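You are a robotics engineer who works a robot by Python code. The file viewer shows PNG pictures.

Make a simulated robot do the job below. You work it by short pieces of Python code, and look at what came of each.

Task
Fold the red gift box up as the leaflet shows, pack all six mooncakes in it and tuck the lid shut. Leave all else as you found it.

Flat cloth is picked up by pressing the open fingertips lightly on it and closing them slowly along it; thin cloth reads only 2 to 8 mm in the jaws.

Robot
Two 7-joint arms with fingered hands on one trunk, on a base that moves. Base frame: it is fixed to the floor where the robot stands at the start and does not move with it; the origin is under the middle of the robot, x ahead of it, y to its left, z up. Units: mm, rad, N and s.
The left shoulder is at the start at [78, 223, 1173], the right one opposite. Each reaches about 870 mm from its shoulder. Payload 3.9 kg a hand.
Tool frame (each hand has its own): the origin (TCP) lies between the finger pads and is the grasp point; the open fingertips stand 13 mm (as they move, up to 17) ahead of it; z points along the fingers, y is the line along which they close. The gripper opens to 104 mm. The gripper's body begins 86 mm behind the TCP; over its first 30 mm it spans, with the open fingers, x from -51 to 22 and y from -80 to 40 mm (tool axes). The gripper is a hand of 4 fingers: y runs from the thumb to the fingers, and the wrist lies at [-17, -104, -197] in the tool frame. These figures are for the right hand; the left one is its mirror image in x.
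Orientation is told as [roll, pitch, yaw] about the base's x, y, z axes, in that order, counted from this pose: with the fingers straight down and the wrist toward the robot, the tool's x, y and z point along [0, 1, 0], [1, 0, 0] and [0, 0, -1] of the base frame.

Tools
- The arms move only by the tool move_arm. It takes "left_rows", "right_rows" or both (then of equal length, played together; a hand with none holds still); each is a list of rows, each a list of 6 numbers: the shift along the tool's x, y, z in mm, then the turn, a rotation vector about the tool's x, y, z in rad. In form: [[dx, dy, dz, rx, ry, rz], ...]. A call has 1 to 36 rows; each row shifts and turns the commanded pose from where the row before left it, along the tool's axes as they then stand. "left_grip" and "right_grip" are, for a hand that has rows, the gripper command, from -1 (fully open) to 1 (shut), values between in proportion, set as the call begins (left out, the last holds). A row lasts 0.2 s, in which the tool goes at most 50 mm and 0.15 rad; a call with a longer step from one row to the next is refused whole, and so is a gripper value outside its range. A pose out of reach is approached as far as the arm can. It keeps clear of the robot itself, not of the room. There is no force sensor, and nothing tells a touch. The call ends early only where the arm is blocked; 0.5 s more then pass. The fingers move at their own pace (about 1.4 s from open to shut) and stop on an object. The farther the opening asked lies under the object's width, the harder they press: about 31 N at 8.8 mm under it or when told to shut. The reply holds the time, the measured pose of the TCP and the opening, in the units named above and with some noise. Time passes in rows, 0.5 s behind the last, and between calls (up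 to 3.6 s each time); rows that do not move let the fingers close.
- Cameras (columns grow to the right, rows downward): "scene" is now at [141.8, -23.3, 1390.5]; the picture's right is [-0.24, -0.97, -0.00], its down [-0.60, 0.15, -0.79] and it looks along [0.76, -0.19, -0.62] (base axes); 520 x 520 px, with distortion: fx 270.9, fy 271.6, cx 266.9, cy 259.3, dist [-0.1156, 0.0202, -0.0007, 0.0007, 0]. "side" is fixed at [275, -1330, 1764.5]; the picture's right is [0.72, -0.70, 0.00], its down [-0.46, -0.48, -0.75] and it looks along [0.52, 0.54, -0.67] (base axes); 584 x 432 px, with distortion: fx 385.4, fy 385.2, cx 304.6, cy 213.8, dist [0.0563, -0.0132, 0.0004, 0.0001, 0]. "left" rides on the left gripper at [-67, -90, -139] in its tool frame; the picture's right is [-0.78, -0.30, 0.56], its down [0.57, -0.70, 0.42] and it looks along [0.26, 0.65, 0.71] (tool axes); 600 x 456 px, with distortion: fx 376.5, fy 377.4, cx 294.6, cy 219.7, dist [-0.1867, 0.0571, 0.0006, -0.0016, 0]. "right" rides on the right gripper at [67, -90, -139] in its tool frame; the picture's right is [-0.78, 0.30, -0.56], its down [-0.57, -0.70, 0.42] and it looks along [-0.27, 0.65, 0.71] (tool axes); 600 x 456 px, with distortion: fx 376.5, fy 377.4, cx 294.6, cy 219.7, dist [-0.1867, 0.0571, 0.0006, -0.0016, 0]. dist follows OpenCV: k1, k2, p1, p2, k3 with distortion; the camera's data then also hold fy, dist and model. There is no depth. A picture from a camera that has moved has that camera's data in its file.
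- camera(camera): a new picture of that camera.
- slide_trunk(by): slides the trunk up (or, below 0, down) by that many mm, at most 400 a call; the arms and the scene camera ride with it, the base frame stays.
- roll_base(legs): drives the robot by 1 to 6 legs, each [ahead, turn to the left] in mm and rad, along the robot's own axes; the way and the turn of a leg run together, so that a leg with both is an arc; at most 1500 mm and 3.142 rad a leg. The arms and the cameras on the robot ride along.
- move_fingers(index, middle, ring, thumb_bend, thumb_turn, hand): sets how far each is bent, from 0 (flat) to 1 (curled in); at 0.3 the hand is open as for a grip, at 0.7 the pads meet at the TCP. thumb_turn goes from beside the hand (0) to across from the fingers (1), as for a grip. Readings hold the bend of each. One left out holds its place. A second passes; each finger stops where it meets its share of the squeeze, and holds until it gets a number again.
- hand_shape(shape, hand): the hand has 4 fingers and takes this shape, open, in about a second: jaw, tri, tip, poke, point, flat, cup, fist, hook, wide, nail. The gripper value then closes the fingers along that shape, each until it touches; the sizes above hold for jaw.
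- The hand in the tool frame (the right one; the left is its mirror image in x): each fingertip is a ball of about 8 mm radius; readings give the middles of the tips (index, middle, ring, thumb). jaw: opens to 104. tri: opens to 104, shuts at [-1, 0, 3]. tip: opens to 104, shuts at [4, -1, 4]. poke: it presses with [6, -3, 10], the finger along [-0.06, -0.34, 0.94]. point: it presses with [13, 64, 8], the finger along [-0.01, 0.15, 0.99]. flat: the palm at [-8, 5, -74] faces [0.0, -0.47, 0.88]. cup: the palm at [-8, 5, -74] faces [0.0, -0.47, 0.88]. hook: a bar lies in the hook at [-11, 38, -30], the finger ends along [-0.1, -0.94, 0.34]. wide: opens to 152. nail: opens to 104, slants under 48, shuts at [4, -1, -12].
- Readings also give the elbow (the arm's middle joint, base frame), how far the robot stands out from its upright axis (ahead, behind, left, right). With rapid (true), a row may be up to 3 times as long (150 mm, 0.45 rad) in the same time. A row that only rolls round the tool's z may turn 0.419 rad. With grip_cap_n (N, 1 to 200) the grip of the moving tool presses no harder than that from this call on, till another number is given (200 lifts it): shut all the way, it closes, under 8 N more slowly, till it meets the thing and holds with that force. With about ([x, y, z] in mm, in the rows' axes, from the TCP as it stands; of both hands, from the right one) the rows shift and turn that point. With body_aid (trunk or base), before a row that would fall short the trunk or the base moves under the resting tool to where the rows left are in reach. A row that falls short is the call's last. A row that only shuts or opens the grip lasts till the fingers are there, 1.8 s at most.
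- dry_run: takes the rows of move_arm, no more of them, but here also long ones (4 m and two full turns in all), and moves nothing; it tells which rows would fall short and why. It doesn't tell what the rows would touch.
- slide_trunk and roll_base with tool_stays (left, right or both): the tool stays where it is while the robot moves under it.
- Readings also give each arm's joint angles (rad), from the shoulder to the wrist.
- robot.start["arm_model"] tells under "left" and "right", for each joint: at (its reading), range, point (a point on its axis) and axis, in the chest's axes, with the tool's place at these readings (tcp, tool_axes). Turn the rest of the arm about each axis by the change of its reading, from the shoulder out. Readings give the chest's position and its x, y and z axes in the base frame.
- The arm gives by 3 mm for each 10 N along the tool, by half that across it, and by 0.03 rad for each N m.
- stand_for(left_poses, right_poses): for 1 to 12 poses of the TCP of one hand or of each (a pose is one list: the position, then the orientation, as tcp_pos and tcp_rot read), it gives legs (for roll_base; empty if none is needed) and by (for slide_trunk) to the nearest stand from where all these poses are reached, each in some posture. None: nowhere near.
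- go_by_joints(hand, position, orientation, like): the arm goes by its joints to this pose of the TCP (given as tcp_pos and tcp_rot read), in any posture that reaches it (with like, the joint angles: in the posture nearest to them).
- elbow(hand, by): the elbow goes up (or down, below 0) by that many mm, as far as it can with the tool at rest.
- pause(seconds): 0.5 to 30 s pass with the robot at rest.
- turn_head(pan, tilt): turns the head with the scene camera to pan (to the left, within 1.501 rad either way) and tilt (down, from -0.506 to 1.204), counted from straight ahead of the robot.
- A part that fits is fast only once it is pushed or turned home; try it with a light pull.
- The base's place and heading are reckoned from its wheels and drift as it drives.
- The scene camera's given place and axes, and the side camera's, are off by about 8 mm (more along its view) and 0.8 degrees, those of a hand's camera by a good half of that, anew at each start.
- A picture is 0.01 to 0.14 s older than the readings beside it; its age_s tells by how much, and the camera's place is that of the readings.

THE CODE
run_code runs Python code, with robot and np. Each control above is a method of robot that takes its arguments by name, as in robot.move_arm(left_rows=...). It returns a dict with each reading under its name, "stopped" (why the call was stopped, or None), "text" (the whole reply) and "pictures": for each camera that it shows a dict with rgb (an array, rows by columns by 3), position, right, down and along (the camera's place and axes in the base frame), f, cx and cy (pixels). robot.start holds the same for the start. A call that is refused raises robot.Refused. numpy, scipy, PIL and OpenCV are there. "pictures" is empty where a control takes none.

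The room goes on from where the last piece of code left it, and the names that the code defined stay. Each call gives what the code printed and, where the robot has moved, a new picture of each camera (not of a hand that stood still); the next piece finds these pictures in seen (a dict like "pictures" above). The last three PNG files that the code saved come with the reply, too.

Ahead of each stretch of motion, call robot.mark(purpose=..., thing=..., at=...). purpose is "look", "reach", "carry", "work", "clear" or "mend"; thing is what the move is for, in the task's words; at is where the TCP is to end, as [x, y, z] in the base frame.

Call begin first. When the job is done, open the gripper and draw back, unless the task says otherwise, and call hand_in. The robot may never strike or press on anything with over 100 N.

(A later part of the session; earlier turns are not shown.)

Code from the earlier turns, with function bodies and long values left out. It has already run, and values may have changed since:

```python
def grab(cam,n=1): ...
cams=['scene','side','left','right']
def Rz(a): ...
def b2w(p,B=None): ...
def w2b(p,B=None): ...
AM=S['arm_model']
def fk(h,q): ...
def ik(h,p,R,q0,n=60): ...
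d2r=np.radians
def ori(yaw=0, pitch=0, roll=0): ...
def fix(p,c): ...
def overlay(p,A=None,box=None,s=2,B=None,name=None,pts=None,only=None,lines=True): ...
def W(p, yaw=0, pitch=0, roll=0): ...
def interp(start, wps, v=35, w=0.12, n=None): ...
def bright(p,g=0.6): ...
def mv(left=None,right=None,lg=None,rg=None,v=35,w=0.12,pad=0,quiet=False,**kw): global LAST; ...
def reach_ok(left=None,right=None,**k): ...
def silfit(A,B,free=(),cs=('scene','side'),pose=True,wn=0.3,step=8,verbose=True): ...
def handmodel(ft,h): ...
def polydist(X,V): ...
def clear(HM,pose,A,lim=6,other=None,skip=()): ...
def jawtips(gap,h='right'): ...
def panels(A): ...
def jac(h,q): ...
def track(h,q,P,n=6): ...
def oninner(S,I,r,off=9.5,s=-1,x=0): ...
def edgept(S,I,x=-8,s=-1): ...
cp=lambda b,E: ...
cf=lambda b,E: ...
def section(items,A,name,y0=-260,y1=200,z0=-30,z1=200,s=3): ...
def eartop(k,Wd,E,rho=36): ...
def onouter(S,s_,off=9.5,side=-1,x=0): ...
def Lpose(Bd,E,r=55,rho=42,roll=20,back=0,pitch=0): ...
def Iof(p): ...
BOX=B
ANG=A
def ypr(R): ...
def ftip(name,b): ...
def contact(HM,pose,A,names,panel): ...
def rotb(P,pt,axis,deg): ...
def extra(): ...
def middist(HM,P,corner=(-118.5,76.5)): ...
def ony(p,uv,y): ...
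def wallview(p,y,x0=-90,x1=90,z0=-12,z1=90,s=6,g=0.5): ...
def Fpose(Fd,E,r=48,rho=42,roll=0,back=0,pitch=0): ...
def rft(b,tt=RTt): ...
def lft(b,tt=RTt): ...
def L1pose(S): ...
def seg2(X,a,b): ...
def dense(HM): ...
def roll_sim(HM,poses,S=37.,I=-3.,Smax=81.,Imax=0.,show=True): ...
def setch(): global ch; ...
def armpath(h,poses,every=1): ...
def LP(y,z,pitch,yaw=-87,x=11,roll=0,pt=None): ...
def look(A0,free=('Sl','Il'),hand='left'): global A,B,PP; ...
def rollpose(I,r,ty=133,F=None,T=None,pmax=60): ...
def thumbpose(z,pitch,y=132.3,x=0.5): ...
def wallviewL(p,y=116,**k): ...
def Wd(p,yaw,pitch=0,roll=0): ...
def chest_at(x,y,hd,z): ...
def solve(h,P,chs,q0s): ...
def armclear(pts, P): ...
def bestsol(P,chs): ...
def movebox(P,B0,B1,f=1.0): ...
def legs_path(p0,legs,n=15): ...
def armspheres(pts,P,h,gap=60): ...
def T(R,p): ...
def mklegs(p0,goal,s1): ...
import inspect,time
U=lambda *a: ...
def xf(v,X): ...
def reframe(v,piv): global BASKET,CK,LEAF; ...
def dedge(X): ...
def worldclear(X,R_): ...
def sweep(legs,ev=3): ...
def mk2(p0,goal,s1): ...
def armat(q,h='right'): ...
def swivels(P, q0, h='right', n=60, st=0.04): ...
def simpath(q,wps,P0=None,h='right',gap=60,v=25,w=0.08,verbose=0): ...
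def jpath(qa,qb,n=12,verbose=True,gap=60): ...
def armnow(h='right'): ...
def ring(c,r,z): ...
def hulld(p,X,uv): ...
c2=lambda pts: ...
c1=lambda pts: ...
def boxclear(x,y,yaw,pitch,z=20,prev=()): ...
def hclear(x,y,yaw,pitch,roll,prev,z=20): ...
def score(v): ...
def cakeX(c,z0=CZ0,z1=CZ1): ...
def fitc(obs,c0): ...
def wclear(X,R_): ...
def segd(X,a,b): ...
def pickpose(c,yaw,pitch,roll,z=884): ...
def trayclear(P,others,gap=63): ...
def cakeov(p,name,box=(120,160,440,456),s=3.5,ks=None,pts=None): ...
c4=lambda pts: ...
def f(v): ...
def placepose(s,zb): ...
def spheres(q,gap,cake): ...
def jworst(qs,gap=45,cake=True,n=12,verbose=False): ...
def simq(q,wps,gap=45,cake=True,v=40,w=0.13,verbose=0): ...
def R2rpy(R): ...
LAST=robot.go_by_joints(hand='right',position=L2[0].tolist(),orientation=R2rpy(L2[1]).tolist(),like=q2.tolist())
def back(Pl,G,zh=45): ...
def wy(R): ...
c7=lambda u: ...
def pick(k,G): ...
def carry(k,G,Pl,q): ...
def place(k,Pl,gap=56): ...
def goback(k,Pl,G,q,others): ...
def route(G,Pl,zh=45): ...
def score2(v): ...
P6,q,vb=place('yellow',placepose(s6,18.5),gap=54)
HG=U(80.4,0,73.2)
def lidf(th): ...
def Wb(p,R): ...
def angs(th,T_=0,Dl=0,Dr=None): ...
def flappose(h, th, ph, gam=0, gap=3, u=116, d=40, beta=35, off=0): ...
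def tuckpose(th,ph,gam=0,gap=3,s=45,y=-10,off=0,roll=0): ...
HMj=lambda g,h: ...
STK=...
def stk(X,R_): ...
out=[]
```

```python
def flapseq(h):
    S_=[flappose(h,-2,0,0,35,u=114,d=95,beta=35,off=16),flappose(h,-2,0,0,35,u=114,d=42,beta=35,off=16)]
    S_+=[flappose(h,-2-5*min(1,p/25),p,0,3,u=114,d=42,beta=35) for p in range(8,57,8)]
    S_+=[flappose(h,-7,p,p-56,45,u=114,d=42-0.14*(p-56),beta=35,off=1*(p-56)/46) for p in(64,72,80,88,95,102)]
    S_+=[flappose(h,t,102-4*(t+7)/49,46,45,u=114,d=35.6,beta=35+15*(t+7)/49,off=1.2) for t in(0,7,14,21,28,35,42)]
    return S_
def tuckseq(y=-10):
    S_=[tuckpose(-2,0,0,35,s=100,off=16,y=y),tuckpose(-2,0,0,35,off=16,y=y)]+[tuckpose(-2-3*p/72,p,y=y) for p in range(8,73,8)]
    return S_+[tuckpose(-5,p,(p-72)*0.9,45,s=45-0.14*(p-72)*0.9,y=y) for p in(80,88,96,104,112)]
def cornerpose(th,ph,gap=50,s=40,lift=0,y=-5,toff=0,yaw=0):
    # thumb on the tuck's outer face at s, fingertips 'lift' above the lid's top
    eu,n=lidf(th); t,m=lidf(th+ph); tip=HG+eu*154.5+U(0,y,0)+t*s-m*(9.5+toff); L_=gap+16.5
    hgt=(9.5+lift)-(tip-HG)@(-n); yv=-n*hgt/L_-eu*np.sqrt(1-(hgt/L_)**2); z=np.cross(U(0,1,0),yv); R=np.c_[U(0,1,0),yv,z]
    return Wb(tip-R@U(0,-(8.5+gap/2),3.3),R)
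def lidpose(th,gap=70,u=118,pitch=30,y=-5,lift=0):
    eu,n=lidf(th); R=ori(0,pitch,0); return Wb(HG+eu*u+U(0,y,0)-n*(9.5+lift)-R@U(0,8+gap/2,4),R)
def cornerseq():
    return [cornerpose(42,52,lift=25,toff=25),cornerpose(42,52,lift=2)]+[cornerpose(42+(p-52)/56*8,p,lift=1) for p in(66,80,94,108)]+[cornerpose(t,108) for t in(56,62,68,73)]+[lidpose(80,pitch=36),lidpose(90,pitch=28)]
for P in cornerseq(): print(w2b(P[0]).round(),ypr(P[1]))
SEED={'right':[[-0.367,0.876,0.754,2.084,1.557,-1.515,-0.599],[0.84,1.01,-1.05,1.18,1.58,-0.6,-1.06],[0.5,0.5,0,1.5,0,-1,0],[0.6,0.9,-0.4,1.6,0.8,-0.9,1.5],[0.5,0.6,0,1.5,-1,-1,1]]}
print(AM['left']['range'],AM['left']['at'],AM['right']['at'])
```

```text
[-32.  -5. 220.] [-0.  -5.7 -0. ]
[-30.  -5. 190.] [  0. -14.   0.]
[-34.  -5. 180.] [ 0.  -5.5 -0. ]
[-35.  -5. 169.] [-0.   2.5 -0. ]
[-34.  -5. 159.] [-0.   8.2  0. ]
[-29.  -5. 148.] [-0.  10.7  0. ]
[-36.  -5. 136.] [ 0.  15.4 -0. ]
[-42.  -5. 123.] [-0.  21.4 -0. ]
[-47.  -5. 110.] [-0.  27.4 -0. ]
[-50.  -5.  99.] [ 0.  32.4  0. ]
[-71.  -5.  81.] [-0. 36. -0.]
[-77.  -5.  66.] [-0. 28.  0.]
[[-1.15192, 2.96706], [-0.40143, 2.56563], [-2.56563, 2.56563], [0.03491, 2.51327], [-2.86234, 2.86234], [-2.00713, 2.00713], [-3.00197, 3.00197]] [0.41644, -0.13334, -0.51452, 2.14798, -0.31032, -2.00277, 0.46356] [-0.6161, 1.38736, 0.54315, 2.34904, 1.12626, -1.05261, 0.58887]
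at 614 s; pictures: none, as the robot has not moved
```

```python
RG=np.array(AM['right']['range'])
def run(h,q,poses,v=45,w=0.14):
    P0=armat(q,h)[0]; mm=9; emax=0; dmin=1e9; dmax=0; jump=0; qs=[]
    for P in interp(P0,[x[:2] for x in poses],v,w):
        qo=q; q,e=track(h,q,P,4); emax=max(emax,e); jump=max(jump,np.abs(q-qo).max()); pts=fk(h,q)[2]; d=np.linalg.norm(pts[5]-pts[1]); dmin=min(dmin,d); dmax=max(dmax,d)
        m=np.minimum(q-RG[:,0],RG[:,1]-q); mm=min(mm,m.min()); qs.append(q)
    return q,round(float(mm),2),round(float(emax),3),int(dmin),int(dmax),round(float(jump),2),qs
def stand(D,lat,hd,z): c=b2w(U(-D,lat,0)); return (U(c[0],c[1],z),Rz(d2r(hd)))
mid1=[tuckpose(-5,80,20,45,s=110,off=25)]
RSEQ=tuckseq()+mid1+[W([-40,-170,270],-50,10,30)]+flapseq('right')+[flappose('right',42,98,46,45,u=114,d=110,beta=55,off=35),W([-90,-90,270],-15,-10,20)]+cornerseq()
LSEQ=flapseq('left')
t0=time.time()
for D,lat,hd,z in[(620,0,33,1284),(620,0,33,1380),(680,0,33,1284),(680,0,33,1380),(600,-80,45,1340),(660,-80,45,1340),(600,-160,58,1340),(640,60,25,1340)]:
    ch=stand(D,lat,hd,z); o=[]
    for h,S_ in(('right',RSEQ),('left',LSEQ)):
        best=None
        for q0 in SEED['right']:
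            q,e1,e2,_=ik(h,ch[1].T@(S_[0][0]-ch[0]),ch[1].T@S_[0][1],q0,40)
            if e1>2 or e2>0.02: continue
            r=run(h,q,S_[1:]); sc_=r[1]-10*r[2]
            if best is None or sc_>best[0]: best=(sc_,q.round(2).tolist(),r[1:6])
        o.append(best and best[1:])
    print(D,lat,hd,z,'edge',dedge(ch[0]).round(),'\n    R',o[0],'\n    L',o[1])
    if time.time()-t0>100: break
setch()
```

```text
620 0 33 1284 edge [399.] 
    R ([1.19, 0.1, -0.36, 1.21, 0.25, -1.7, 0.63], (0.01, 0.0, 313, 560, 0.28)) 
    L ([0.58, 0.66, -0.18, 1.38, 1.41, -1.01, 0.44], (0.28, 0.0, 384, 556, 0.3))
620 0 33 1380 edge [399.] 
    R ([0.99, 0.05, -0.39, 1.23, 0.13, -1.56, 0.63], (0.01, 0.0, 350, 591, 0.3)) 
    L ([0.6, 0.68, -0.37, 1.16, 1.64, -0.83, 0.2], (0.01, 0.0, 436, 586, 1.34))
680 0 33 1284 edge [452.] 
    R ([1.52, 0.35, -0.96, 0.89, 0.91, -1.36, 0.8], (0.09, 0.0, 361, 614, 0.38)) 
    L ([0.85, 0.57, -0.19, 0.94, 1.45, -1.03, 0.25], (0.28, 0.0, 433, 610, 0.29))
680 0 33 1380 edge [452.] 
    R ([1.23, 0.04, -0.39, 0.8, 0.23, -1.34, 0.6], (0.01, 0.001, 401, 642, 0.59)) 
    L ([1.03, 0.41, 0.0, 0.35, 1.42, -1.01, -0.21], (0.01, 0.003, 482, 637, 0.77))
600 -80 45 1340 edge [344.] 
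    R ([1.3, 0.74, -1.08, 1.58, 0.88, -1.49, 1.27], (0.01, 0.494, 293, 519, 1.0)) 
    L ([0.85, 0.46, -0.23, 0.87, 1.52, -1.09, 0.04], (0.33, 0.0, 428, 614, 0.27))
660 -80 45 1340 edge [396.] 
    R ([1.28, 0.54, -0.91, 1.23, 0.75, -1.46, 1.04], (0.01, 0.088, 343, 573, 1.42)) 
    L None
600 -160 58 1340 edge [306.] 
    R ([1.17, 0.81, -0.93, 1.62, 0.79, -1.63, 1.34], (0.0, 0.177, 281, 510, 0.49)) 
    L None
640 60 25 1340 edge [446.] 
    R ([1.37, 0.36, -0.96, 1.13, 0.84, -1.33, 0.84], (0.03, 0.0, 370, 635, 0.49)) 
    L ([0.49, 0.84, -0.37, 1.4, 1.56, -0.72, 0.48], (0.05, 0.074, 418, 554, 0.44))
at 614 s; pictures: none, as the robot has not moved
```

```python
def show(h,q,S_,ev=1,names=None):
    for i,P in enumerate(S_):
        r=run(h,q,[P]); q=r[0]
        if i%ev==0 or r[1]<0.12: print(i,w2b(P[0]).round().tolist(),q.round(2).tolist(),'m',r[1],'e',r[2],'d',r[3],'elb',w2b(armat(q,h)[1][3]).round().tolist())
    return q
ch=stand(660,15,31,1320); print(dedge(ch[0]))
q0=ik('right',ch[1].T@(RSEQ[0][0]-ch[0]),ch[1].T@RSEQ[0][1],[1.3,0.35,-0.9,1,0.9,-1.3,0.8],40)[0]
show('right',q0,RSEQ,2); setch()
```

```text
[441.8]
0 [89.0, -10.0, 332.0] [1.44, 0.41, -1.02, 1.08, 0.91, -1.34, 0.89] m 0.67 e 0.0 d 597 elb [-287.0, -227.0, 455.0]
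2 [82.0, -10.0, 276.0] [1.28, 0.49, -1.09, 1.29, 0.69, -1.22, 1.07] m 0.79 e 0.0 d 564 elb [-297.0, -262.0, 413.0]
4 [71.0, -10.0, 273.0] [1.15, 0.59, -1.16, 1.52, 0.32, -1.14, 1.32] m 0.86 e 0.0 d 515 elb [-314.0, -298.0, 386.0]
6 [61.0, -10.0, 267.0] [1.04, 0.62, -1.23, 1.58, -0.12, -1.09, 1.56] m 0.91 e 0.0 d 486 elb [-332.0, -315.0, 358.0]
8 [54.0, -10.0, 258.0] [0.95, 0.6, -1.29, 1.52, -0.56, -1.08, 1.83] m 0.93 e 0.0 d 482 elb [-347.0, -318.0, 332.0]
10 [49.0, -10.0, 246.0] [0.91, 0.55, -1.36, 1.34, -0.95, -1.16, 2.12] m 0.85 e 0.0 d 505 elb [-352.0, -306.0, 314.0]
12 [38.0, -10.0, 215.0] [0.87, 0.52, -1.4, 1.28, -1.03, -1.2, 2.2] m 0.8 e 0.0 d 516 elb [-358.0, -300.0, 302.0]
14 [38.0, -10.0, 203.0] [0.87, 0.49, -1.42, 1.21, -1.07, -1.22, 2.26] m 0.74 e 0.0 d 527 elb [-359.0, -293.0, 297.0]
16 [-24.0, -10.0, 266.0] [0.81, 0.67, -1.28, 1.79, -0.7, -1.25, 1.77] m 0.73 e 0.0 d 418 elb [-376.0, -345.0, 310.0]
18 [84.0, -211.0, 189.0] [0.86, 0.73, -0.56, 0.95, 1.85, -0.85, 0.16] m 0.48 e 0.0 d 395 elb [-364.0, -363.0, 348.0]
20 [81.0, -158.0, 190.0] [0.81, 0.82, -0.76, 1.29, 1.57, -0.56, 0.69] m 1.16 e 0.0 d 577 elb [-382.0, -382.0, 344.0]
22 [76.0, -154.0, 191.0] [0.72, 0.85, -0.83, 1.5, 0.81, -0.54, 1.58] m 1.01 e 0.0 d 533 elb [-403.0, -394.0, 329.0]
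24 [66.0, -148.0, 192.0] [0.59, 0.72, -0.73, 1.61, 0.28, -0.81, 2.01] m 0.91 e 0.0 d 496 elb [-419.0, -373.0, 287.0]
26 [57.0, -138.0, 193.0] [0.58, 0.58, -0.74, 1.62, -0.03, -1.11, 2.26] m 0.74 e 0.0 d 482 elb [-415.0, -337.0, 263.0]
28 [43.0, -111.0, 200.0] [0.58, 0.51, -0.7, 1.67, 0.04, -1.23, 2.32] m 0.68 e 0.0 d 474 elb [-413.0, -320.0, 255.0]
30 [42.0, -101.0, 204.0] [0.56, 0.46, -0.65, 1.67, 0.08, -1.25, 2.4] m 0.6 e 0.0 d 475 elb [-414.0, -308.0, 248.0]
32 [43.0, -94.0, 207.0] [0.54, 0.41, -0.61, 1.67, 0.07, -1.22, 2.49] m 0.51 e 0.0 d 475 elb [-420.0, -299.0, 240.0]
34 [13.0, -95.0, 196.0] [0.36, 0.45, -0.65, 1.77, -0.16, -1.02, 2.6] m 0.4 e 0.0 d 444 elb [-468.0, -314.0, 217.0]
36 [-15.0, -96.0, 177.0] [0.19, 0.44, -0.65, 1.75, -0.48, -0.78, 2.76] m 0.24 e 0.0 d 433 elb [-517.0, -316.0, 199.0]
38 [-37.0, -98.0, 153.0] [-0.02, 0.22, -0.47, 1.62, -0.98, -0.4, 2.92] m 0.08 e 0.0 d 447 elb [-576.0, -261.0, 173.0]
39 [-46.0, -98.0, 139.0] [-0.15, -0.35, -0.01, 1.52, -1.42, 0.13, 2.73] m 0.05 e 0.005 d 463 elb [-602.0, -110.0, 185.0]
40 [-104.0, -122.0, 88.0] [-0.33, -0.28, -0.05, 1.59, -1.42, 0.18, 2.8] m 0.09 e 0.0 d 448 elb [-651.0, -125.0, 185.0]
42 [-32.0, -5.0, 220.0] [1.28, 0.69, -1.28, 1.7, 0.88, -1.32, 1.31] m 0.47 e 0.0 d 423 elb [-311.0, -315.0, 427.0]
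44 [-34.0, -5.0, 180.0] [1.23, 0.67, -1.33, 1.68, 0.82, -1.26, 1.34] m 0.72 e 0.0 d 500 elb [-314.0, -314.0, 410.0]
46 [-34.0, -5.0, 159.0] [1.14, 0.7, -1.43, 1.76, 0.43, -1.2, 1.56] m 0.75 e 0.0 d 470 elb [-326.0, -328.0, 388.0]
48 [-36.0, -5.0, 136.0] [1.08, 0.69, -1.49, 1.75, 0.19, -1.17, 1.68] m 0.76 e 0.0 d 463 elb [-335.0, -331.0, 368.0]
50 [-47.0, -5.0, 110.0] [0.98, 0.66, -1.58, 1.7, -0.18, -1.2, 1.88] m 0.81 e 0.0 d 457 elb [-350.0, -331.0, 338.0]
52 [-71.0, -5.0, 81.0] [0.89, 0.62, -1.66, 1.64, -0.46, -1.27, 2.04] m 0.74 e 0.0 d 460 elb [-364.0, -327.0, 311.0]
at 614 s; pictures: none, as the robot has not moved
```

```python
def flapseq(h,b0=30,b1=54,gm=46,TH=40):
    S_=[flappose(h,-2,0,0,35,u=114,d=95,beta=b0,off=16),flappose(h,-2,0,0,35,u=114,d=42,beta=b0,off=16)]
    S_+=[flappose(h,-2-5*min(1,p/25),p,0,3,u=114,d=42,beta=b0) for p in range(8,57,8)]
    S_+=[flappose(h,-7,p,(p-56)*gm/46,45,u=114,d=42-0.14*(p-56),beta=b0,off=1*(p-56)/46) for p in(64,72,80,88,95,102)]
    S_+=[flappose(h,t,102-4*(t+7)/(TH+7),gm,45,u=114,d=35.6,beta=b0+(b1-b0)*(t+7)/(TH+7),off=1.2) for t in np.linspace(-7,TH,8)[1:]]
    return S_
def leave(h,P):
    s=1 if h=='left' else -1; return (P[0]+Rz(BOX['th'])@U(-45,s*60,12),P[1])
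def rseq(): 
    F_=flapseq('right'); return tuckseq()+mid1+[W([-20,-190,270],-50,10,30)]+F_+[leave('right',F_[-1]),W([-90,-130,260],-25,-10,35)]+cornerseq()
RSEQ=rseq(); LSEQ=flapseq('left'); t0=time.time()
for D,lat,hd,z in[(640,0,33,1284),(640,0,33,1350),(660,30,30,1250),(640,-40,33,1320),(640,-40,42,1320),(620,40,33,1350)]:
    ch=stand(D,lat,hd,z); print(D,lat,hd,z,'edge',dedge(ch[0]).round(),ch[0].round())
    for h,S_,q0 in(('right',RSEQ,[1.3,0.35,-0.9,1,0.9,-1.3,0.8]),('left',LSEQ,[0.85,0.57,-0.19,0.94,1.45,-1.03,0.25])):
        q,e=track(h,np.array(q0),S_[0],40)
        if e>1e-3: print('   ',h,'no'); continue
        fam=swivels(S_[0],q,h,n=40,st=0.08); fam=sorted(fam,key=lambda f:f[2])
        for f_ in fam[2:len(fam)*2//3:7]:
            r=run(h,f_,S_[1:]); print('   ',h,f_.round(2).tolist(),r[1:6],'j6',round(max(x[5] for x in r[6]),2))
    if time.time()-t0>100: break
setch()
```

```text
640 0 33 1284 edge [417.] [ 110. -780. 1284.]
    right [2.32, 0.32, -2.48, 1.18, 2.41, -0.65, 0.87] (0.0, 0.001, 317, 581, 0.67) j6 0.64
    right [2.2, 0.48, -2.23, 1.24, 2.01, -0.76, 1.04] (0.0, 0.0, 317, 581, 0.61) j6 0.64
    right [2.01, 0.61, -1.91, 1.27, 1.66, -0.95, 1.11] (0.0, 0.0, 317, 581, 0.3) j6 0.62
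    right [1.78, 0.64, -1.55, 1.27, 1.37, -1.15, 1.1] (0.0, 0.0, 317, 582, 0.37) j6 0.65
    right [1.55, 0.57, -1.18, 1.24, 1.09, -1.35, 1.02] (0.0, 0.607, 316, 582, 1.79) j6 1.08
    right [1.38, 0.42, -0.84, 1.19, 0.78, -1.51, 0.89] (0.14, 0.0, 319, 584, 0.3) j6 -0.43
    left [1.14, 1.06, -1.25, 1.11, 2.69, -0.61, -0.05] (0.04, 0.697, 359, 576, 1.75) j6 1.06
    left [0.95, 1.02, -0.93, 1.17, 2.33, -0.65, 0.14] (0.21, 0.396, 447, 577, 0.41) j6 0.66
    left [0.78, 0.9, -0.6, 1.21, 1.97, -0.76, 0.29] (0.03, 0.0, 396, 578, 0.33) j6 -0.32
    left [0.67, 0.7, -0.27, 1.22, 1.63, -0.94, 0.35] (0.41, 0.0, 398, 579, 0.28) j6 -0.47
    left [0.65, 0.46, 0.05, 1.21, 1.3, -1.14, 0.32] (0.18, 0.0, 400, 579, 0.25) j6 -0.38
    left [0.72, 0.23, 0.38, 1.18, 0.99, -1.34, 0.22] (0.0, 0.0, 401, 579, 0.25) j6 -0.38
640 0 33 1350 edge [417.] [ 110. -780. 1350.]
    right [2.23, 0.3, -2.48, 1.25, 2.22, -0.54, 1.04] (0.0, 0.0, 340, 603, 0.78) j6 0.72
    right [2.1, 0.47, -2.23, 1.3, 1.83, -0.68, 1.19] (0.0, 0.0, 340, 603, 0.51) j6 0.72
    right [1.9, 0.6, -1.91, 1.32, 1.51, -0.88, 1.23] (0.0, 0.0, 340, 603, 0.33) j6 0.72
    right [1.66, 0.62, -1.54, 1.31, 1.24, -1.1, 1.17] (0.01, 0.0, 340, 602, 0.32) j6 0.65
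    right [1.43, 0.55, -1.18, 1.27, 0.97, -1.29, 1.06] (0.02, 0.604, 346, 603, 0.86) j6 1.37
    right [1.25, 0.39, -0.84, 1.22, 0.68, -1.44, 0.9] (0.21, 0.0, 341, 604, 0.41) j6 -0.16
    left [1.03, 0.92, -1.17, 0.92, 2.69, -0.66, -0.19] (0.0, 0.324, 458, 597, 0.54) j6 0.72
    left [0.87, 0.87, -0.85, 0.99, 2.31, -0.69, -0.01] (0.1, 0.97, 332, 598, 1.37) j6 1.53
    left [0.74, 0.75, -0.52, 1.03, 1.93, -0.8, 0.12] (0.08, 0.0, 433, 599, 0.36) j6 -0.22
    left [0.66, 0.57, -0.18, 1.05, 1.57, -0.96, 0.16] (0.17, 0.0, 435, 600, 0.31) j6 -0.15
    left [0.66, 0.35, 0.16, 1.03, 1.23, -1.14, 0.12] (0.0, 0.0, 436, 600, 0.29) j6 -0.18
    left [0.75, 0.16, 0.51, 1.0, 0.91, -1.3, 0.02] (0.0, 0.0, 436, 599, 0.3) j6 -0.18
660 30 30 1250 edge [449.] [  77. -766. 1250.]
    right [2.25, 0.28, -2.43, 0.94, 2.5, -0.79, 0.67] (0.0, 0.0, 335, 610, 0.81) j6 0.78
    right [2.15, 0.42, -2.15, 1.01, 2.1, -0.87, 0.83] (0.0, 0.0, 335, 610, 0.59) j6 0.78
    right [1.99, 0.52, -1.82, 1.05, 1.73, -1.01, 0.91] (0.0, 0.0, 335, 610, 0.33) j6 0.79
    right [1.79, 0.53, -1.45, 1.05, 1.4, -1.19, 0.91] (0.05, 0.493, 352, 610, 1.71) j6 0.83
    right [1.6, 0.45, -1.08, 1.02, 1.08, -1.36, 0.84] (0.03, 0.0, 335, 611, 0.37) j6 -0.49
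    right [1.48, 0.3, -0.73, 0.96, 0.75, -1.49, 0.72] (0.22, 0.0, 339, 612, 0.31) j6 -0.51
    right [1.42, 0.12, -0.39, 0.88, 0.39, -1.55, 0.57] (0.0, 0.0, 340, 611, 0.34) j6 -0.52
    left [1.23, 1.12, -1.34, 1.16, 2.73, -0.56, 0.02] (0.07, 0.382, 436, 570, 0.2) j6 0.69
    left [1.04, 1.09, -1.03, 1.22, 2.36, -0.59, 0.23] (0.11, 0.412, 432, 570, 0.36) j6 0.76
    left [0.85, 0.99, -0.7, 1.26, 2.01, -0.69, 0.39] (0.01, 0.0, 391, 572, 0.39) j6 -0.27
    left [0.72, 0.81, -0.37, 1.27, 1.68, -0.86, 0.46] (0.16, 0.0, 393, 573, 0.26) j6 -0.63
    left [0.67, 0.57, -0.04, 1.26, 1.36, -1.07, 0.45] (0.38, 0.0, 396, 574, 0.25) j6 -0.55
    left [0.71, 0.32, 0.27, 1.24, 1.05, -1.28, 0.36] (0.0, 0.0, 397, 573, 0.24) j6 -0.46
    left [0.84, 0.11, 0.6, 1.2, 0.74, -1.44, 0.21] (0.01, 0.0, 397, 572, 0.24) j6 -0.46
640 -40 33 1320 edge [398.] [ 132. -814. 1320.]
    right [2.26, 0.21, -2.47, 1.11, 2.38, -0.64, 0.95] (0.0, 0.001, 331, 588, 0.66) j6 0.59
    right [2.14, 0.37, -2.22, 1.17, 1.97, -0.75, 1.12] (0.0, 0.0, 331, 587, 0.57) j6 0.59
    right [1.96, 0.48, -1.9, 1.2, 1.61, -0.93, 1.18] (0.0, 0.0, 331, 586, 0.3) j6 0.58
    right [1.74, 0.52, -1.55, 1.19, 1.31, -1.13, 1.16] (0.0, 0.0, 331, 586, 0.29) j6 0.52
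    right [1.52, 0.45, -1.19, 1.16, 1.01, -1.32, 1.06] (0.0, 0.654, 335, 586, 1.59) j6 1.34
    right [1.36, 0.29, -0.85, 1.1, 0.69, -1.46, 0.92] (0.17, 0.0, 331, 587, 0.36) j6 -0.37
    left [1.06, 0.98, -1.17, 0.9, 2.71, -0.75, -0.18] (0.01, 0.489, 390, 598, 1.34) j6 1.27
    left [0.89, 0.93, -0.83, 0.97, 2.34, -0.78, -0.02] (0.37, 0.378, 473, 599, 0.4) j6 0.54
    left [0.76, 0.82, -0.48, 1.01, 1.97, -0.88, 0.1] (0.15, 0.0, 410, 600, 0.34) j6 -0.33
    left [0.68, 0.63, -0.14, 1.02, 1.61, -1.04, 0.16] (0.37, 0.0, 412, 600, 0.31) j6 -0.28
    left [0.7, 0.43, 0.2, 1.01, 1.27, -1.22, 0.13] (0.01, 0.0, 413, 600, 0.26) j6 -0.33
    left [0.79, 0.24, 0.55, 0.98, 0.93, -1.37, 0.03] (0.0, 0.0, 413, 599, 0.28) j6 -0.33
640 -40 42 1320 edge [398.] [ 132. -814. 1320.]
    right [2.27, 0.52, -2.46, 1.41, 2.03, -0.62, 1.21] (0.0, 0.0, 303, 557, 0.56) j6 0.55
    right [2.1, 0.69, -2.17, 1.44, 1.68, -0.81, 1.3] (0.0, 0.0, 304, 557, 0.43) j6 0.56
    right [1.86, 0.8, -1.81, 1.44, 1.41, -1.03, 1.3] (0.0, 0.0, 304, 557, 0.39) j6 0.55
    right [1.6, 0.8, -1.44, 1.43, 1.18, -1.23, 1.23] (0.0, 0.0, 304, 556, 0.29) j6 0.48
    right [1.36, 0.69, -1.07, 1.4, 0.93, -1.42, 1.12] (0.03, 0.763, 319, 557, 1.37) j6 1.18
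    right [1.19, 0.51, -0.74, 1.34, 0.64, -1.58, 0.96] (0.09, 0.0, 304, 560, 0.36) j6 -0.31
    left [1.24, 0.6, -1.25, 0.47, 2.73, -0.91, -0.25] (0.0, 2.332, 300, 627, 3.01) j6 0.6
    left [1.13, 0.61, -0.91, 0.59, 2.34, -0.9, -0.13] (0.37, 0.384, 500, 627, 0.29) j6 0.53
    left [1.02, 0.54, -0.55, 0.66, 1.95, -0.96, -0.03] (0.14, 0.0, 439, 627, 0.38) j6 -0.35
    left [0.96, 0.42, -0.19, 0.68, 1.57, -1.07, 0.01] (0.3, 0.0, 442, 628, 0.3) j6 -0.28
    left [0.97, 0.28, 0.19, 0.65, 1.2, -1.19, -0.03] (0.01, 0.0, 443, 628, 0.28) j6 -0.32
    left [1.05, 0.17, 0.58, 0.59, 0.84, -1.28, -0.12] (0.0, 0.0, 443, 627, 0.29) j6 -0.32
620 40 33 1350 edge [419.] [ 105. -736. 1350.]
    right [2.28, 0.46, -2.48, 1.47, 2.01, -0.48, 1.17] (0.0, 0.0, 325, 598, 0.69) j6 0.78
    right [2.11, 0.65, -2.22, 1.5, 1.66, -0.67, 1.28] (0.0, 0.0, 325, 598, 0.45) j6 0.78
    right [1.87, 0.77, -1.87, 1.51, 1.4, -0.9, 1.27] (0.0, 0.0, 325, 598, 0.36) j6 0.76
    right [1.6, 0.79, -1.5, 1.5, 1.18, -1.12, 1.19] (0.0, 0.0, 325, 598, 0.36) j6 0.71
    right [1.35, 0.7, -1.14, 1.47, 0.95, -1.32, 1.08] (0.14, 0.041, 326, 598, 0.85) j6 0.76
    right [1.15, 0.51, -0.8, 1.42, 0.69, -1.49, 0.91] (0.14, 0.0, 328, 600, 0.37) j6 -0.15
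    left [1.02, 0.99, -1.22, 1.16, 2.68, -0.49, -0.12] (0.02, 0.793, 387, 571, 1.44) j6 1.01
    left [0.85, 0.94, -0.95, 1.23, 2.29, -0.52, 0.1] (0.04, 1.706, 403, 572, 1.61) j6 0.81
    left [0.69, 0.83, -0.65, 1.26, 1.92, -0.63, 0.27] (0.05, 0.0, 428, 573, 0.42) j6 -0.18
    left [0.57, 0.63, -0.33, 1.27, 1.58, -0.82, 0.32] (0.07, 0.0, 430, 574, 0.29) j6 -0.06
    left [0.54, 0.38, -0.0, 1.25, 1.27, -1.04, 0.28] (0.0, 0.0, 431, 575, 0.28) j6 -0.08
    left [0.6, 0.13, 0.32, 1.23, 0.97, -1.24, 0.17] (0.01, 0.0, 431, 574, 0.29) j6 -0.08
at 614 s; pictures: none, as the robot has not moved
```

```python
for b0 in(45,55):
  for th,ph,gam,gap,d in((-2,0,0,35,42),(-7,30,0,3,42),(-7,56,0,3,42),(-7,72,16,45,40),(-7,102,46,45,36),(20,100,46,45,36),(40,98,46,45,36)):
    A=angs(th,58,ph); Pl_,Pr_=[flappose(h,th,ph,gam,gap,u=110,d=d,beta=b0,off=16 if gap==35 else 1) for h in('left','right')]
    print(b0,th,ph,clear(HMj(gap,'right'),Pr_,A,lim=14,other=(HMj(gap,'left'),Pl_)))
def rseq(b0):
    F_=flapseq('right',b0,54); return tuckseq()+[tuckpose(-5,75,10,45,s=95,off=25),W([30,-150,300],-25,15,25)]+F_+[leave('right',F_[-1]),W([-70,-130,250],-25,-10,35)]+cornerseq()
t0=time.time()
for b0 in(45,55):
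  RSEQ=rseq(b0); LSEQ=flapseq('left',b0,54)
  for D,lat,hd,z in[(660,0,33,1284),(660,0,33,1220),(650,-40,36,1250)]:
    ch=stand(D,lat,hd,z); print(b0,D,lat,hd,z)
    for h,S_,q0 in(('right',RSEQ,[1.3,0.35,-0.9,1,0.9,-1.3,0.8]),('left',LSEQ,[0.85,0.57,-0.19,0.94,1.45,-1.03,0.25])):
        q,e=track(h,np.array(q0),S_[0],40)
        if e>1e-3: print('   ',h,'no'); continue
        fam=swivels(S_[0],q,h,n=25,st=0.08); fam=sorted([f for f in fam if -1.7<f[2]<0.2],key=lambda f:f[2])
        for f_ in fam[::7]:
            r=run(h,f_,S_[1:]); print('   ',h,f_.round(2).tolist(),r[1:6],'j6',round(max(x[5] for x in r[6]),2))
setch()
```

```text
45 -2 0 
45 -7 30 thumbtip/Dr 0, indextip/Dr 1, middletip/Dr 1, ringtip/Dr 2, index/Dr 7, thumb/Dr 10
45 -7 56 thumbtip/Dr -0, indextip/Dr 2, middletip/Dr 2, ringtip/Dr 2, index/Dr 7, thumb/Dr 9
45 -7 72 indextip/Dr 0, middletip/Dr 1, ringtip/Dr 2, index/Dr 7, ring/Dr 14
45 -7 102 middletip/Dr -1, indextip/Dr -1, ringtip/Dr 2, index/Dr 12
45 20 100 middletip/Dr -1, indextip/Dr -1, ringtip/Dr 2, index/Dr 12
45 40 98 middletip/Dr -1, indextip/Dr -1, ringtip/Dr 2, index/Dr 12
55 -2 0 
55 -7 30 thumbtip/Dr 0, indextip/Dr 1, middletip/Dr 1, ringtip/Dr 3, index/Dr 7, thumb/Dr 10
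55 -7 56 thumbtip/Dr -0, indextip/Dr 2, middletip/Dr 2, ringtip/Dr 3, index/Dr 7, thumb/Dr 9
55 -7 72 indextip/Dr 0, middletip/Dr 1, ringtip/Dr 2, index/Dr 7
55 -7 102 middletip/Dr -1, indextip/Dr -1, ringtip/Dr 2, thenar/T 10, thumb/T 11, index/Dr 12
55 20 100 middletip/Dr -1, indextip/Dr -1, ringtip/Dr 2, thenar/T 11, index/Dr 12, thumb/T 12
55 40 98 middletip/Dr -1, indextip/Dr -1, ringtip/Dr 2, thenar/T 12, index/Dr 12, thumb/T 12
45 660 0 33 1284
    right [1.85, 0.57, -1.68, 1.13, 1.51, -1.07, 1.03] (0.0, 0.0, 345, 593, 0.5) j6 0.52
    right [1.64, 0.54, -1.31, 1.11, 1.2, -1.25, 0.98] (0.07, 0.631, 346, 593, 0.77) j6 1.25
    right [1.47, 0.42, -0.95, 1.07, 0.89, -1.41, 0.87] (0.0, 0.0, 345, 594, 0.36) j6 -0.55
    right [1.35, 0.24, -0.61, 1.0, 0.55, -1.52, 0.72] (0.27, 0.0, 348, 595, 0.28) j6 -0.42
    right [1.32, 0.04, -0.27, 0.92, 0.2, -1.56, 0.56] (0.02, 0.0, 350, 595, 0.41) j6 -0.38
    right [1.35, -0.14, 0.08, 0.84, -0.15, -1.53, 0.41] (0.01, 0.0, 350, 595, 0.62) j6 -0.38
    left [1.36, 1.03, -1.52, 1.13, 2.48, -0.53, 0.14] (0.1, 0.328, 451, 579, 0.32) j6 0.71
    left [1.16, 1.02, -1.2, 1.19, 2.12, -0.6, 0.32] (0.01, 0.0, 407, 580, 0.52) j6 -0.13
    left [0.96, 0.94, -0.84, 1.21, 1.78, -0.73, 0.43] (0.02, 0.0, 407, 581, 0.26) j6 -0.54
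    left [0.81, 0.77, -0.48, 1.2, 1.47, -0.91, 0.44] (0.09, 0.0, 409, 582, 0.26) j6 -0.58
    left [0.76, 0.54, -0.14, 1.18, 1.17, -1.12, 0.38] (0.4, 0.0, 411, 583, 0.22) j6 -0.42
    left [0.79, 0.3, 0.19, 1.15, 0.86, -1.29, 0.25] (0.03, 0.0, 412, 582, 0.19) j6 -0.38
45 660 0 33 1220
    right [1.94, 0.54, -1.65, 1.02, 1.61, -1.15, 0.93] (0.0, 1.279, 279, 602, 2.47) j6 1.12
    right [1.75, 0.52, -1.28, 1.01, 1.28, -1.32, 0.9] (0.0, 0.0, 321, 602, 0.43) j6 -0.41
    right [1.59, 0.4, -0.92, 0.96, 0.95, -1.47, 0.81] (0.0, 0.0, 321, 603, 0.28) j6 -0.75
    right [1.5, 0.23, -0.57, 0.89, 0.6, -1.57, 0.68] (0.2, 0.0, 325, 604, 0.28) j6 -0.62
    right [1.48, 0.05, -0.22, 0.81, 0.24, -1.6, 0.53] (0.0, 0.0, 325, 604, 0.4) j6 -0.57
    right [1.52, -0.1, 0.14, 0.73, -0.12, -1.58, 0.4] (0.01, 0.0, 325, 604, 0.57) j6 -0.37
    left [1.47, 1.11, -1.54, 1.21, 2.43, -0.58, 0.27] (0.0, 0.107, 379, 570, 1.51) j6 0.18
    left [1.25, 1.1, -1.2, 1.26, 2.09, -0.66, 0.43] (0.0, 0.0, 378, 570, 0.27) j6 -0.35
    left [1.04, 1.01, -0.84, 1.28, 1.78, -0.8, 0.53] (0.0, 0.0, 378, 571, 0.24) j6 -0.64
    left [0.88, 0.83, -0.48, 1.27, 1.48, -0.99, 0.54] (0.08, 0.0, 380, 573, 0.21) j6 -0.8
    left [0.82, 0.6, -0.14, 1.25, 1.18, -1.19, 0.48] (0.33, 0.0, 383, 574, 0.19) j6 -0.67
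    left [0.85, 0.35, 0.18, 1.21, 0.87, -1.38, 0.36] (0.15, 0.0, 384, 573, 0.2) j6 -0.58
45 650 -40 36 1250
    right [1.91, 0.58, -1.65, 1.14, 1.52, -1.15, 1.07] (0.0, 0.004, 314, 589, 0.58) j6 0.41
    right [1.69, 0.55, -1.29, 1.13, 1.22, -1.33, 1.03] (0.01, 0.0, 314, 590, 0.58) j6 -0.25
    right [1.52, 0.43, -0.93, 1.08, 0.9, -1.49, 0.92] (0.0, 0.0, 314, 591, 0.31) j6 -0.75
    right [1.41, 0.24, -0.6, 1.01, 0.56, -1.6, 0.77] (0.18, 0.0, 317, 592, 0.24) j6 -0.58
    right [1.37, 0.05, -0.27, 0.93, 0.2, -1.63, 0.61] (0.02, 0.0, 318, 592, 0.32) j6 -0.45
    right [1.4, -0.13, 0.08, 0.86, -0.16, -1.61, 0.46] (0.0, 0.0, 318, 592, 0.48) j6 -0.45
    left [1.42, 1.03, -1.52, 1.08, 2.53, -0.64, 0.09] (0.04, 0.274, 422, 583, 0.28) j6 0.73
    left [1.22, 1.03, -1.19, 1.14, 2.18, -0.7, 0.26] (0.01, 0.0, 387, 583, 0.4) j6 -0.2
    left [1.03, 0.94, -0.83, 1.16, 1.85, -0.82, 0.37] (0.02, 0.0, 387, 584, 0.27) j6 -0.6
    left [0.88, 0.78, -0.47, 1.16, 1.53, -1.0, 0.4] (0.2, 0.0, 390, 586, 0.23) j6 -0.61
    left [0.83, 0.56, -0.13, 1.14, 1.21, -1.19, 0.35] (0.4, 0.0, 392, 586, 0.21) j6 -0.52
55 660 0 33 1284
    right [1.85, 0.57, -1.68, 1.13, 1.51, -1.07, 1.03] (0.0, 0.119, 345, 593, 1.58) j6 -0.04
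    right [1.64, 0.54, -1.31, 1.11, 1.2, -1.25, 0.98] (0.01, 0.0, 345, 593, 0.49) j6 -0.41
    right [1.47, 0.42, -0.95, 1.07, 0.89, -1.41, 0.87] (0.0, 0.0, 345, 594, 0.32) j6 -0.55
    right [1.35, 0.24, -0.61, 1.0, 0.55, -1.52, 0.72] (0.27, 0.0, 348, 595, 0.28) j6 -0.43
    right [1.32, 0.04, -0.27, 0.92, 0.2, -1.56, 0.56] (0.01, 0.0, 350, 595, 0.41) j6 -0.38
    right [1.35, -0.14, 0.08, 0.84, -0.15, -1.53, 0.41] (0.01, 0.0, 350, 595, 0.62) j6 -0.38
    left [1.48, 1.04, -1.68, 1.24, 2.24, -0.47, 0.37] (0.0, 0.011, 404, 572, 1.3) j6 0.0
    left [1.26, 1.05, -1.35, 1.28, 1.89, -0.57, 0.52] (0.0, 0.0, 404, 571, 0.41) j6 -0.42
    left [1.04, 0.97, -0.97, 1.28, 1.61, -0.73, 0.57] (0.03, 0.0, 405, 572, 0.32) j6 -0.6
    left [0.86, 0.81, -0.6, 1.27, 1.33, -0.93, 0.55] (0.0, 0.0, 407, 574, 0.31) j6 -0.62
    left [0.78, 0.58, -0.25, 1.24, 1.05, -1.13, 0.45] (0.31, 0.0, 409, 575, 0.26) j6 -0.44
    left [0.79, 0.32, 0.08, 1.19, 0.76, -1.3, 0.3] (0.12, 0.0, 410, 575, 0.24) j6 -0.38
55 660 0 33 1220
    right [1.94, 0.54, -1.65, 1.02, 1.61, -1.15, 0.93] (0.0, 0.614, 276, 602, 2.8) j6 -0.17
    right [1.75, 0.52, -1.28, 1.01, 1.28, -1.32, 0.9] (0.0, 0.0, 321, 602, 0.37) j6 -0.62
    right [1.59, 0.4, -0.92, 0.96, 0.95, -1.47, 0.81] (0.0, 0.0, 321, 603, 0.26) j6 -0.75
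    right [1.5, 0.23, -0.57, 0.89, 0.6, -1.57, 0.68] (0.18, 0.0, 325, 604, 0.28) j6 -0.63
    right [1.48, 0.05, -0.22, 0.81, 0.24, -1.6, 0.53] (0.01, 0.0, 326, 604, 0.4) j6 -0.57
    right [1.52, -0.1, 0.14, 0.73, -0.12, -1.58, 0.4] (0.0, 0.0, 325, 604, 0.57) j6 -0.37
    left [1.57, 1.1, -1.66, 1.3, 2.18, -0.56, 0.46] (0.03, 0.499, 312, 565, 3.13) j6 -0.1
    left [1.33, 1.11, -1.3, 1.32, 1.87, -0.67, 0.59] (0.0, 0.0, 377, 564, 0.4) j6 -0.57
    left [1.1, 1.02, -0.91, 1.33, 1.6, -0.84, 0.63] (0.02, 0.0, 377, 566, 0.28) j6 -0.8
    left [0.93, 0.84, -0.54, 1.31, 1.33, -1.04, 0.6] (0.07, 0.0, 379, 567, 0.26) j6 -0.81
    left [0.85, 0.6, -0.21, 1.28, 1.05, -1.25, 0.51] (0.19, 0.0, 382, 568, 0.23) j6 -0.67
    left [0.87, 0.34, 0.11, 1.24, 0.74, -1.42, 0.36] (0.17, 0.0, 383, 568, 0.24) j6 -0.59
55 650 -40 36 1250
    right [1.91, 0.58, -1.65, 1.14, 1.52, -1.15, 1.07] (0.0, 0.056, 314, 589, 1.2) j6 -0.08
    right [1.69, 0.55, -1.29, 1.13, 1.22, -1.33, 1.03] (0.01, 0.0, 314, 590, 0.42) j6 -0.53
    right [1.52, 0.43, -0.93, 1.08, 0.9, -1.49, 0.92] (0.01, 0.0, 314, 591, 0.29) j6 -0.75
    right [1.41, 0.24, -0.6, 1.01, 0.56, -1.6, 0.77] (0.17, 0.0, 317, 592, 0.24) j6 -0.59
    right [1.37, 0.05, -0.27, 0.93, 0.2, -1.63, 0.61] (0.01, 0.0, 318, 592, 0.32) j6 -0.45
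    right [1.4, -0.13, 0.08, 0.86, -0.16, -1.61, 0.46] (0.0, 0.0, 318, 592, 0.48) j6 -0.45
    left [1.53, 1.04, -1.66, 1.19, 2.33, -0.57, 0.26] (0.03, 0.634, 387, 575, 0.97) j6 -0.07
    left [1.32, 1.05, -1.32, 1.23, 1.99, -0.67, 0.41] (0.01, 0.001, 386, 575, 0.63) j6 -0.47
    left [1.1, 0.98, -0.95, 1.24, 1.69, -0.82, 0.48] (0.03, 0.0, 387, 576, 0.29) j6 -0.66
    left [0.93, 0.82, -0.58, 1.23, 1.4, -1.01, 0.48] (0.13, 0.0, 389, 578, 0.28) j6 -0.63
    left [0.85, 0.59, -0.23, 1.2, 1.11, -1.21, 0.4] (0.25, 0.0, 391, 579, 0.24) j6 -0.53
    left [0.87, 0.35, 0.1, 1.16, 0.79, -1.37, 0.26] (0.15, 0.0, 393, 578, 0.23) j6 -0.52
at 614 s; pictures: none, as the robot has not moved
```

```python
B0=45
RSEQ=rseq(B0); LSEQ=flapseq('left',B0,54)
chS=stand(655,-15,33.5,1284); ch=chS; print(chS[0])
PR0=(RSEQ[0][0]+Rz(BOX['th'])@U(-110,-40,25),RSEQ[0][1]); PL0=(LSEQ[0][0]+Rz(BOX['th'])@U(-120,60,30),LSEQ[0][1])
qR1=track('right',np.array([1.35,0.24,-0.58,1.0,0.55,-1.52,0.72]),RSEQ[0],30)[0]; qL1=track('left',np.array([0.76,0.54,-0.14,1.18,1.17,-1.12,0.38]),LSEQ[0],30)[0]
print(run('right',qR1,RSEQ[1:])[1:6],run('left',qL1,LSEQ[1:])[1:6])
qR0=run('right',qR1,[PR0])[0]; qL0=run('left',qL1,[PL0])[0]; print(qR0.round(2),qL0.round(2))
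setch(); q=np.array(LAST['right_joint angles'])
ent=b2w(U(-10,10,175)); up=[(P6[0]+[0,0,30],P6[1],15),(P6[0]+Rz(BOX['th'])@U(-12,-4,95),P6[1],35),W([-60,20,215],85,-3,-12)+(45,)]
r=simq(q,up,gap=54,cake=False); print(r); qu=r[0]
print(jworst([qu,qR0],gap=54,cake=False,n=10,verbose=True))
qL=np.array(LAST['left_joint angles'])
for t in np.linspace(0,1,9):
    P,pts=armat(qL+(qL0-qL)*t,'left'); print(round(t,2),P[0].round(),pts[3].round(),pts[5].round(),min(wclear(*armspheres(pts,P,'left')).values()))
```

```text
[ 105.4 -801.  1284. ]
(0.25, 0.0, 342, 593, 0.27) (0.41, 0.0, 406, 583, 0.22)
[ 1.1  0.3 -0.5  1.7  0.5 -1.9  0.8] [ 0.3  0.7  0.1  1.7  1.3 -1.3  0.5]
(array([ 1. ,  1.4, -1. ,  1.9,  1.2, -0.9,  0.3]), {'box': 9, 'leaf': 178, 'basket': 94, 'backwall': 364, 'hood': 199, 'sticks': 88}, 0.58, 0.0, 0.27)
0.0 [ 588. -451. 1077.] 12 [ 754. -867. 1297.] {'box': 98, 'leaf': 181, 'basket': 193, 'counter': 195, 'backwall': 364, 'hood': 199, 'sticks': 173}
0.1 [ 556. -436. 1089.] 13 [ 742. -843. 1280.] {'box': 117, 'leaf': 189, 'basket': 227, 'counter': 208, 'backwall': 374, 'hood': 214, 'sticks': 204}
0.2 [ 525. -424. 1104.] 13 [ 727. -821. 1265.] {'box': 136, 'leaf': 201, 'basket': 253, 'counter': 222, 'backwall': 388, 'hood': 227, 'sticks': 232}
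0.3 [ 495. -414. 1119.] 13 [ 710. -800. 1251.] {'box': 156, 'leaf': 217, 'basket': 239, 'counter': 240, 'backwall': 404, 'hood': 237, 'sticks': 211}
0.4 [ 467. -408. 1135.] 12 [ 690. -781. 1237.] {'box': 179, 'leaf': 235, 'basket': 225, 'counter': 260, 'backwall': 423, 'hood': 245, 'sticks': 192}
0.5 [ 440. -405. 1151.] 11 [ 667. -764. 1225.] {'box': 202, 'leaf': 253, 'basket': 214, 'counter': 279, 'backwall': 444, 'hood': 256, 'sticks': 176}
0.6 [ 415. -404. 1167.] 9 [ 642. -749. 1214.] {'box': 225, 'leaf': 271, 'basket': 207, 'counter': 293, 'backwall': 467, 'hood': 267, 'sticks': 164}
0.7 [ 391. -407. 1181.] 7 [ 616. -737. 1204.] {'box': 248, 'leaf': 287, 'basket': 205, 'counter': 284, 'backwall': 493, 'hood': 280, 'sticks': 158}
0.8 [ 369. -413. 1194.] 5 [ 588. -727. 1196.] {'box': 246, 'leaf': 300, 'basket': 208, 'counter': 276, 'backwall': 520, 'hood': 291, 'sticks': 158}
0.9 [ 348. -421. 1206.] 2 [ 559. -720. 1189.] {'box': 244, 'leaf': 312, 'basket': 215, 'counter': 269, 'backwall': 549, 'hood': 291, 'sticks': 165}
1.0 [ 328. -433. 1215.] 2 [ 529. -716. 1184.] {'box': 248, 'leaf': 322, 'basket': 227, 'counter': 263, 'backwall': 578, 'hood': 291, 'sticks': 176}
({'box': 98, 'leaf': 181, 'basket': 193, 'counter': 195, 'backwall': 364, 'hood': 199, 'sticks': 158}, 13)
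0.0 [ 279. -527.  918.] [  11. -684. 1344.] [ 177. -681. 1041.] 204
0.12 [ 347. -521.  941.] [  -1. -683. 1300.] [ 252. -683. 1063.] 157
0.25 [ 378. -504.  974.] [ -15. -688. 1258.] [ 297. -664. 1106.] 150
0.38 [ 375. -478. 1005.] [ -31. -700. 1219.] [ 303. -626. 1156.] 152
0.5 [ 343. -451. 1029.] [ -50. -719. 1184.] [ 269. -576. 1198.] 181
0.62 [ 286. -428. 1045.] [ -70. -744. 1153.] [ 197. -529. 1224.] 234
0.75 [ 209. -414. 1057.] [ -92. -776. 1126.] [  96. -498. 1231.] 307
0.88 [ 114. -415. 1066.] [-114. -814. 1104.] [ -23. -495. 1223.] 398
1.0 [   7. -434. 1078.] [-134. -858. 1089.] [-148. -527. 1209.] 506
at 614 s; pictures: none, as the robot has not moved
```

```python
assert reach_ok(right=up,w=0.14)
robot.mark(purpose='clear',thing='yellow mooncake',at=up[-1][0].tolist())
mv(right=up,w=0.14,grip_cap_n=200,quiet=True); q=armnow()
PP={c:fix(grab(c,2),c) for c in cams}
A_,B_=silfit(ANG,BOX,['L','T'],cs=('scene','left'),step=4)
overlay(bright(PP['right']),A=A_,B=B_,s=2,name='a.png'); overlay(PP['scene'],A=A_,B=B_,box=(90,200,400,380),s=4,name='b.png')
```

```text
right [ 583.9 -450.8 1074.6] [0.96, 1.44, -1.01, 1.93, 1.22, -0.92, 0.26] elbow [756.0, -868.3, 1298.3] gap 54.3 {'box': 102, 'leaf': 183, 'basket': 194, 'counter': 194, 'backwall': 366, 'hood': 197, 'sticks': 173}
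{'F': 88.0, 'B': 88.7, 'L': 1.8, 'EBl': 89.0, 'EBr': 89.0, 'EFl': 89.0, 'EFr': 89.0, 'TR': 0.0, 'Sl': 90.0, 'Il': 180.0, 'Sr': 90.0, 'Ir': 180.0, 'T': 5.3} ([653.6, -432.4, 862.0], 31.69) cost 2553
at 616 s; pictures: scene, right, side, a.png, b.png
```

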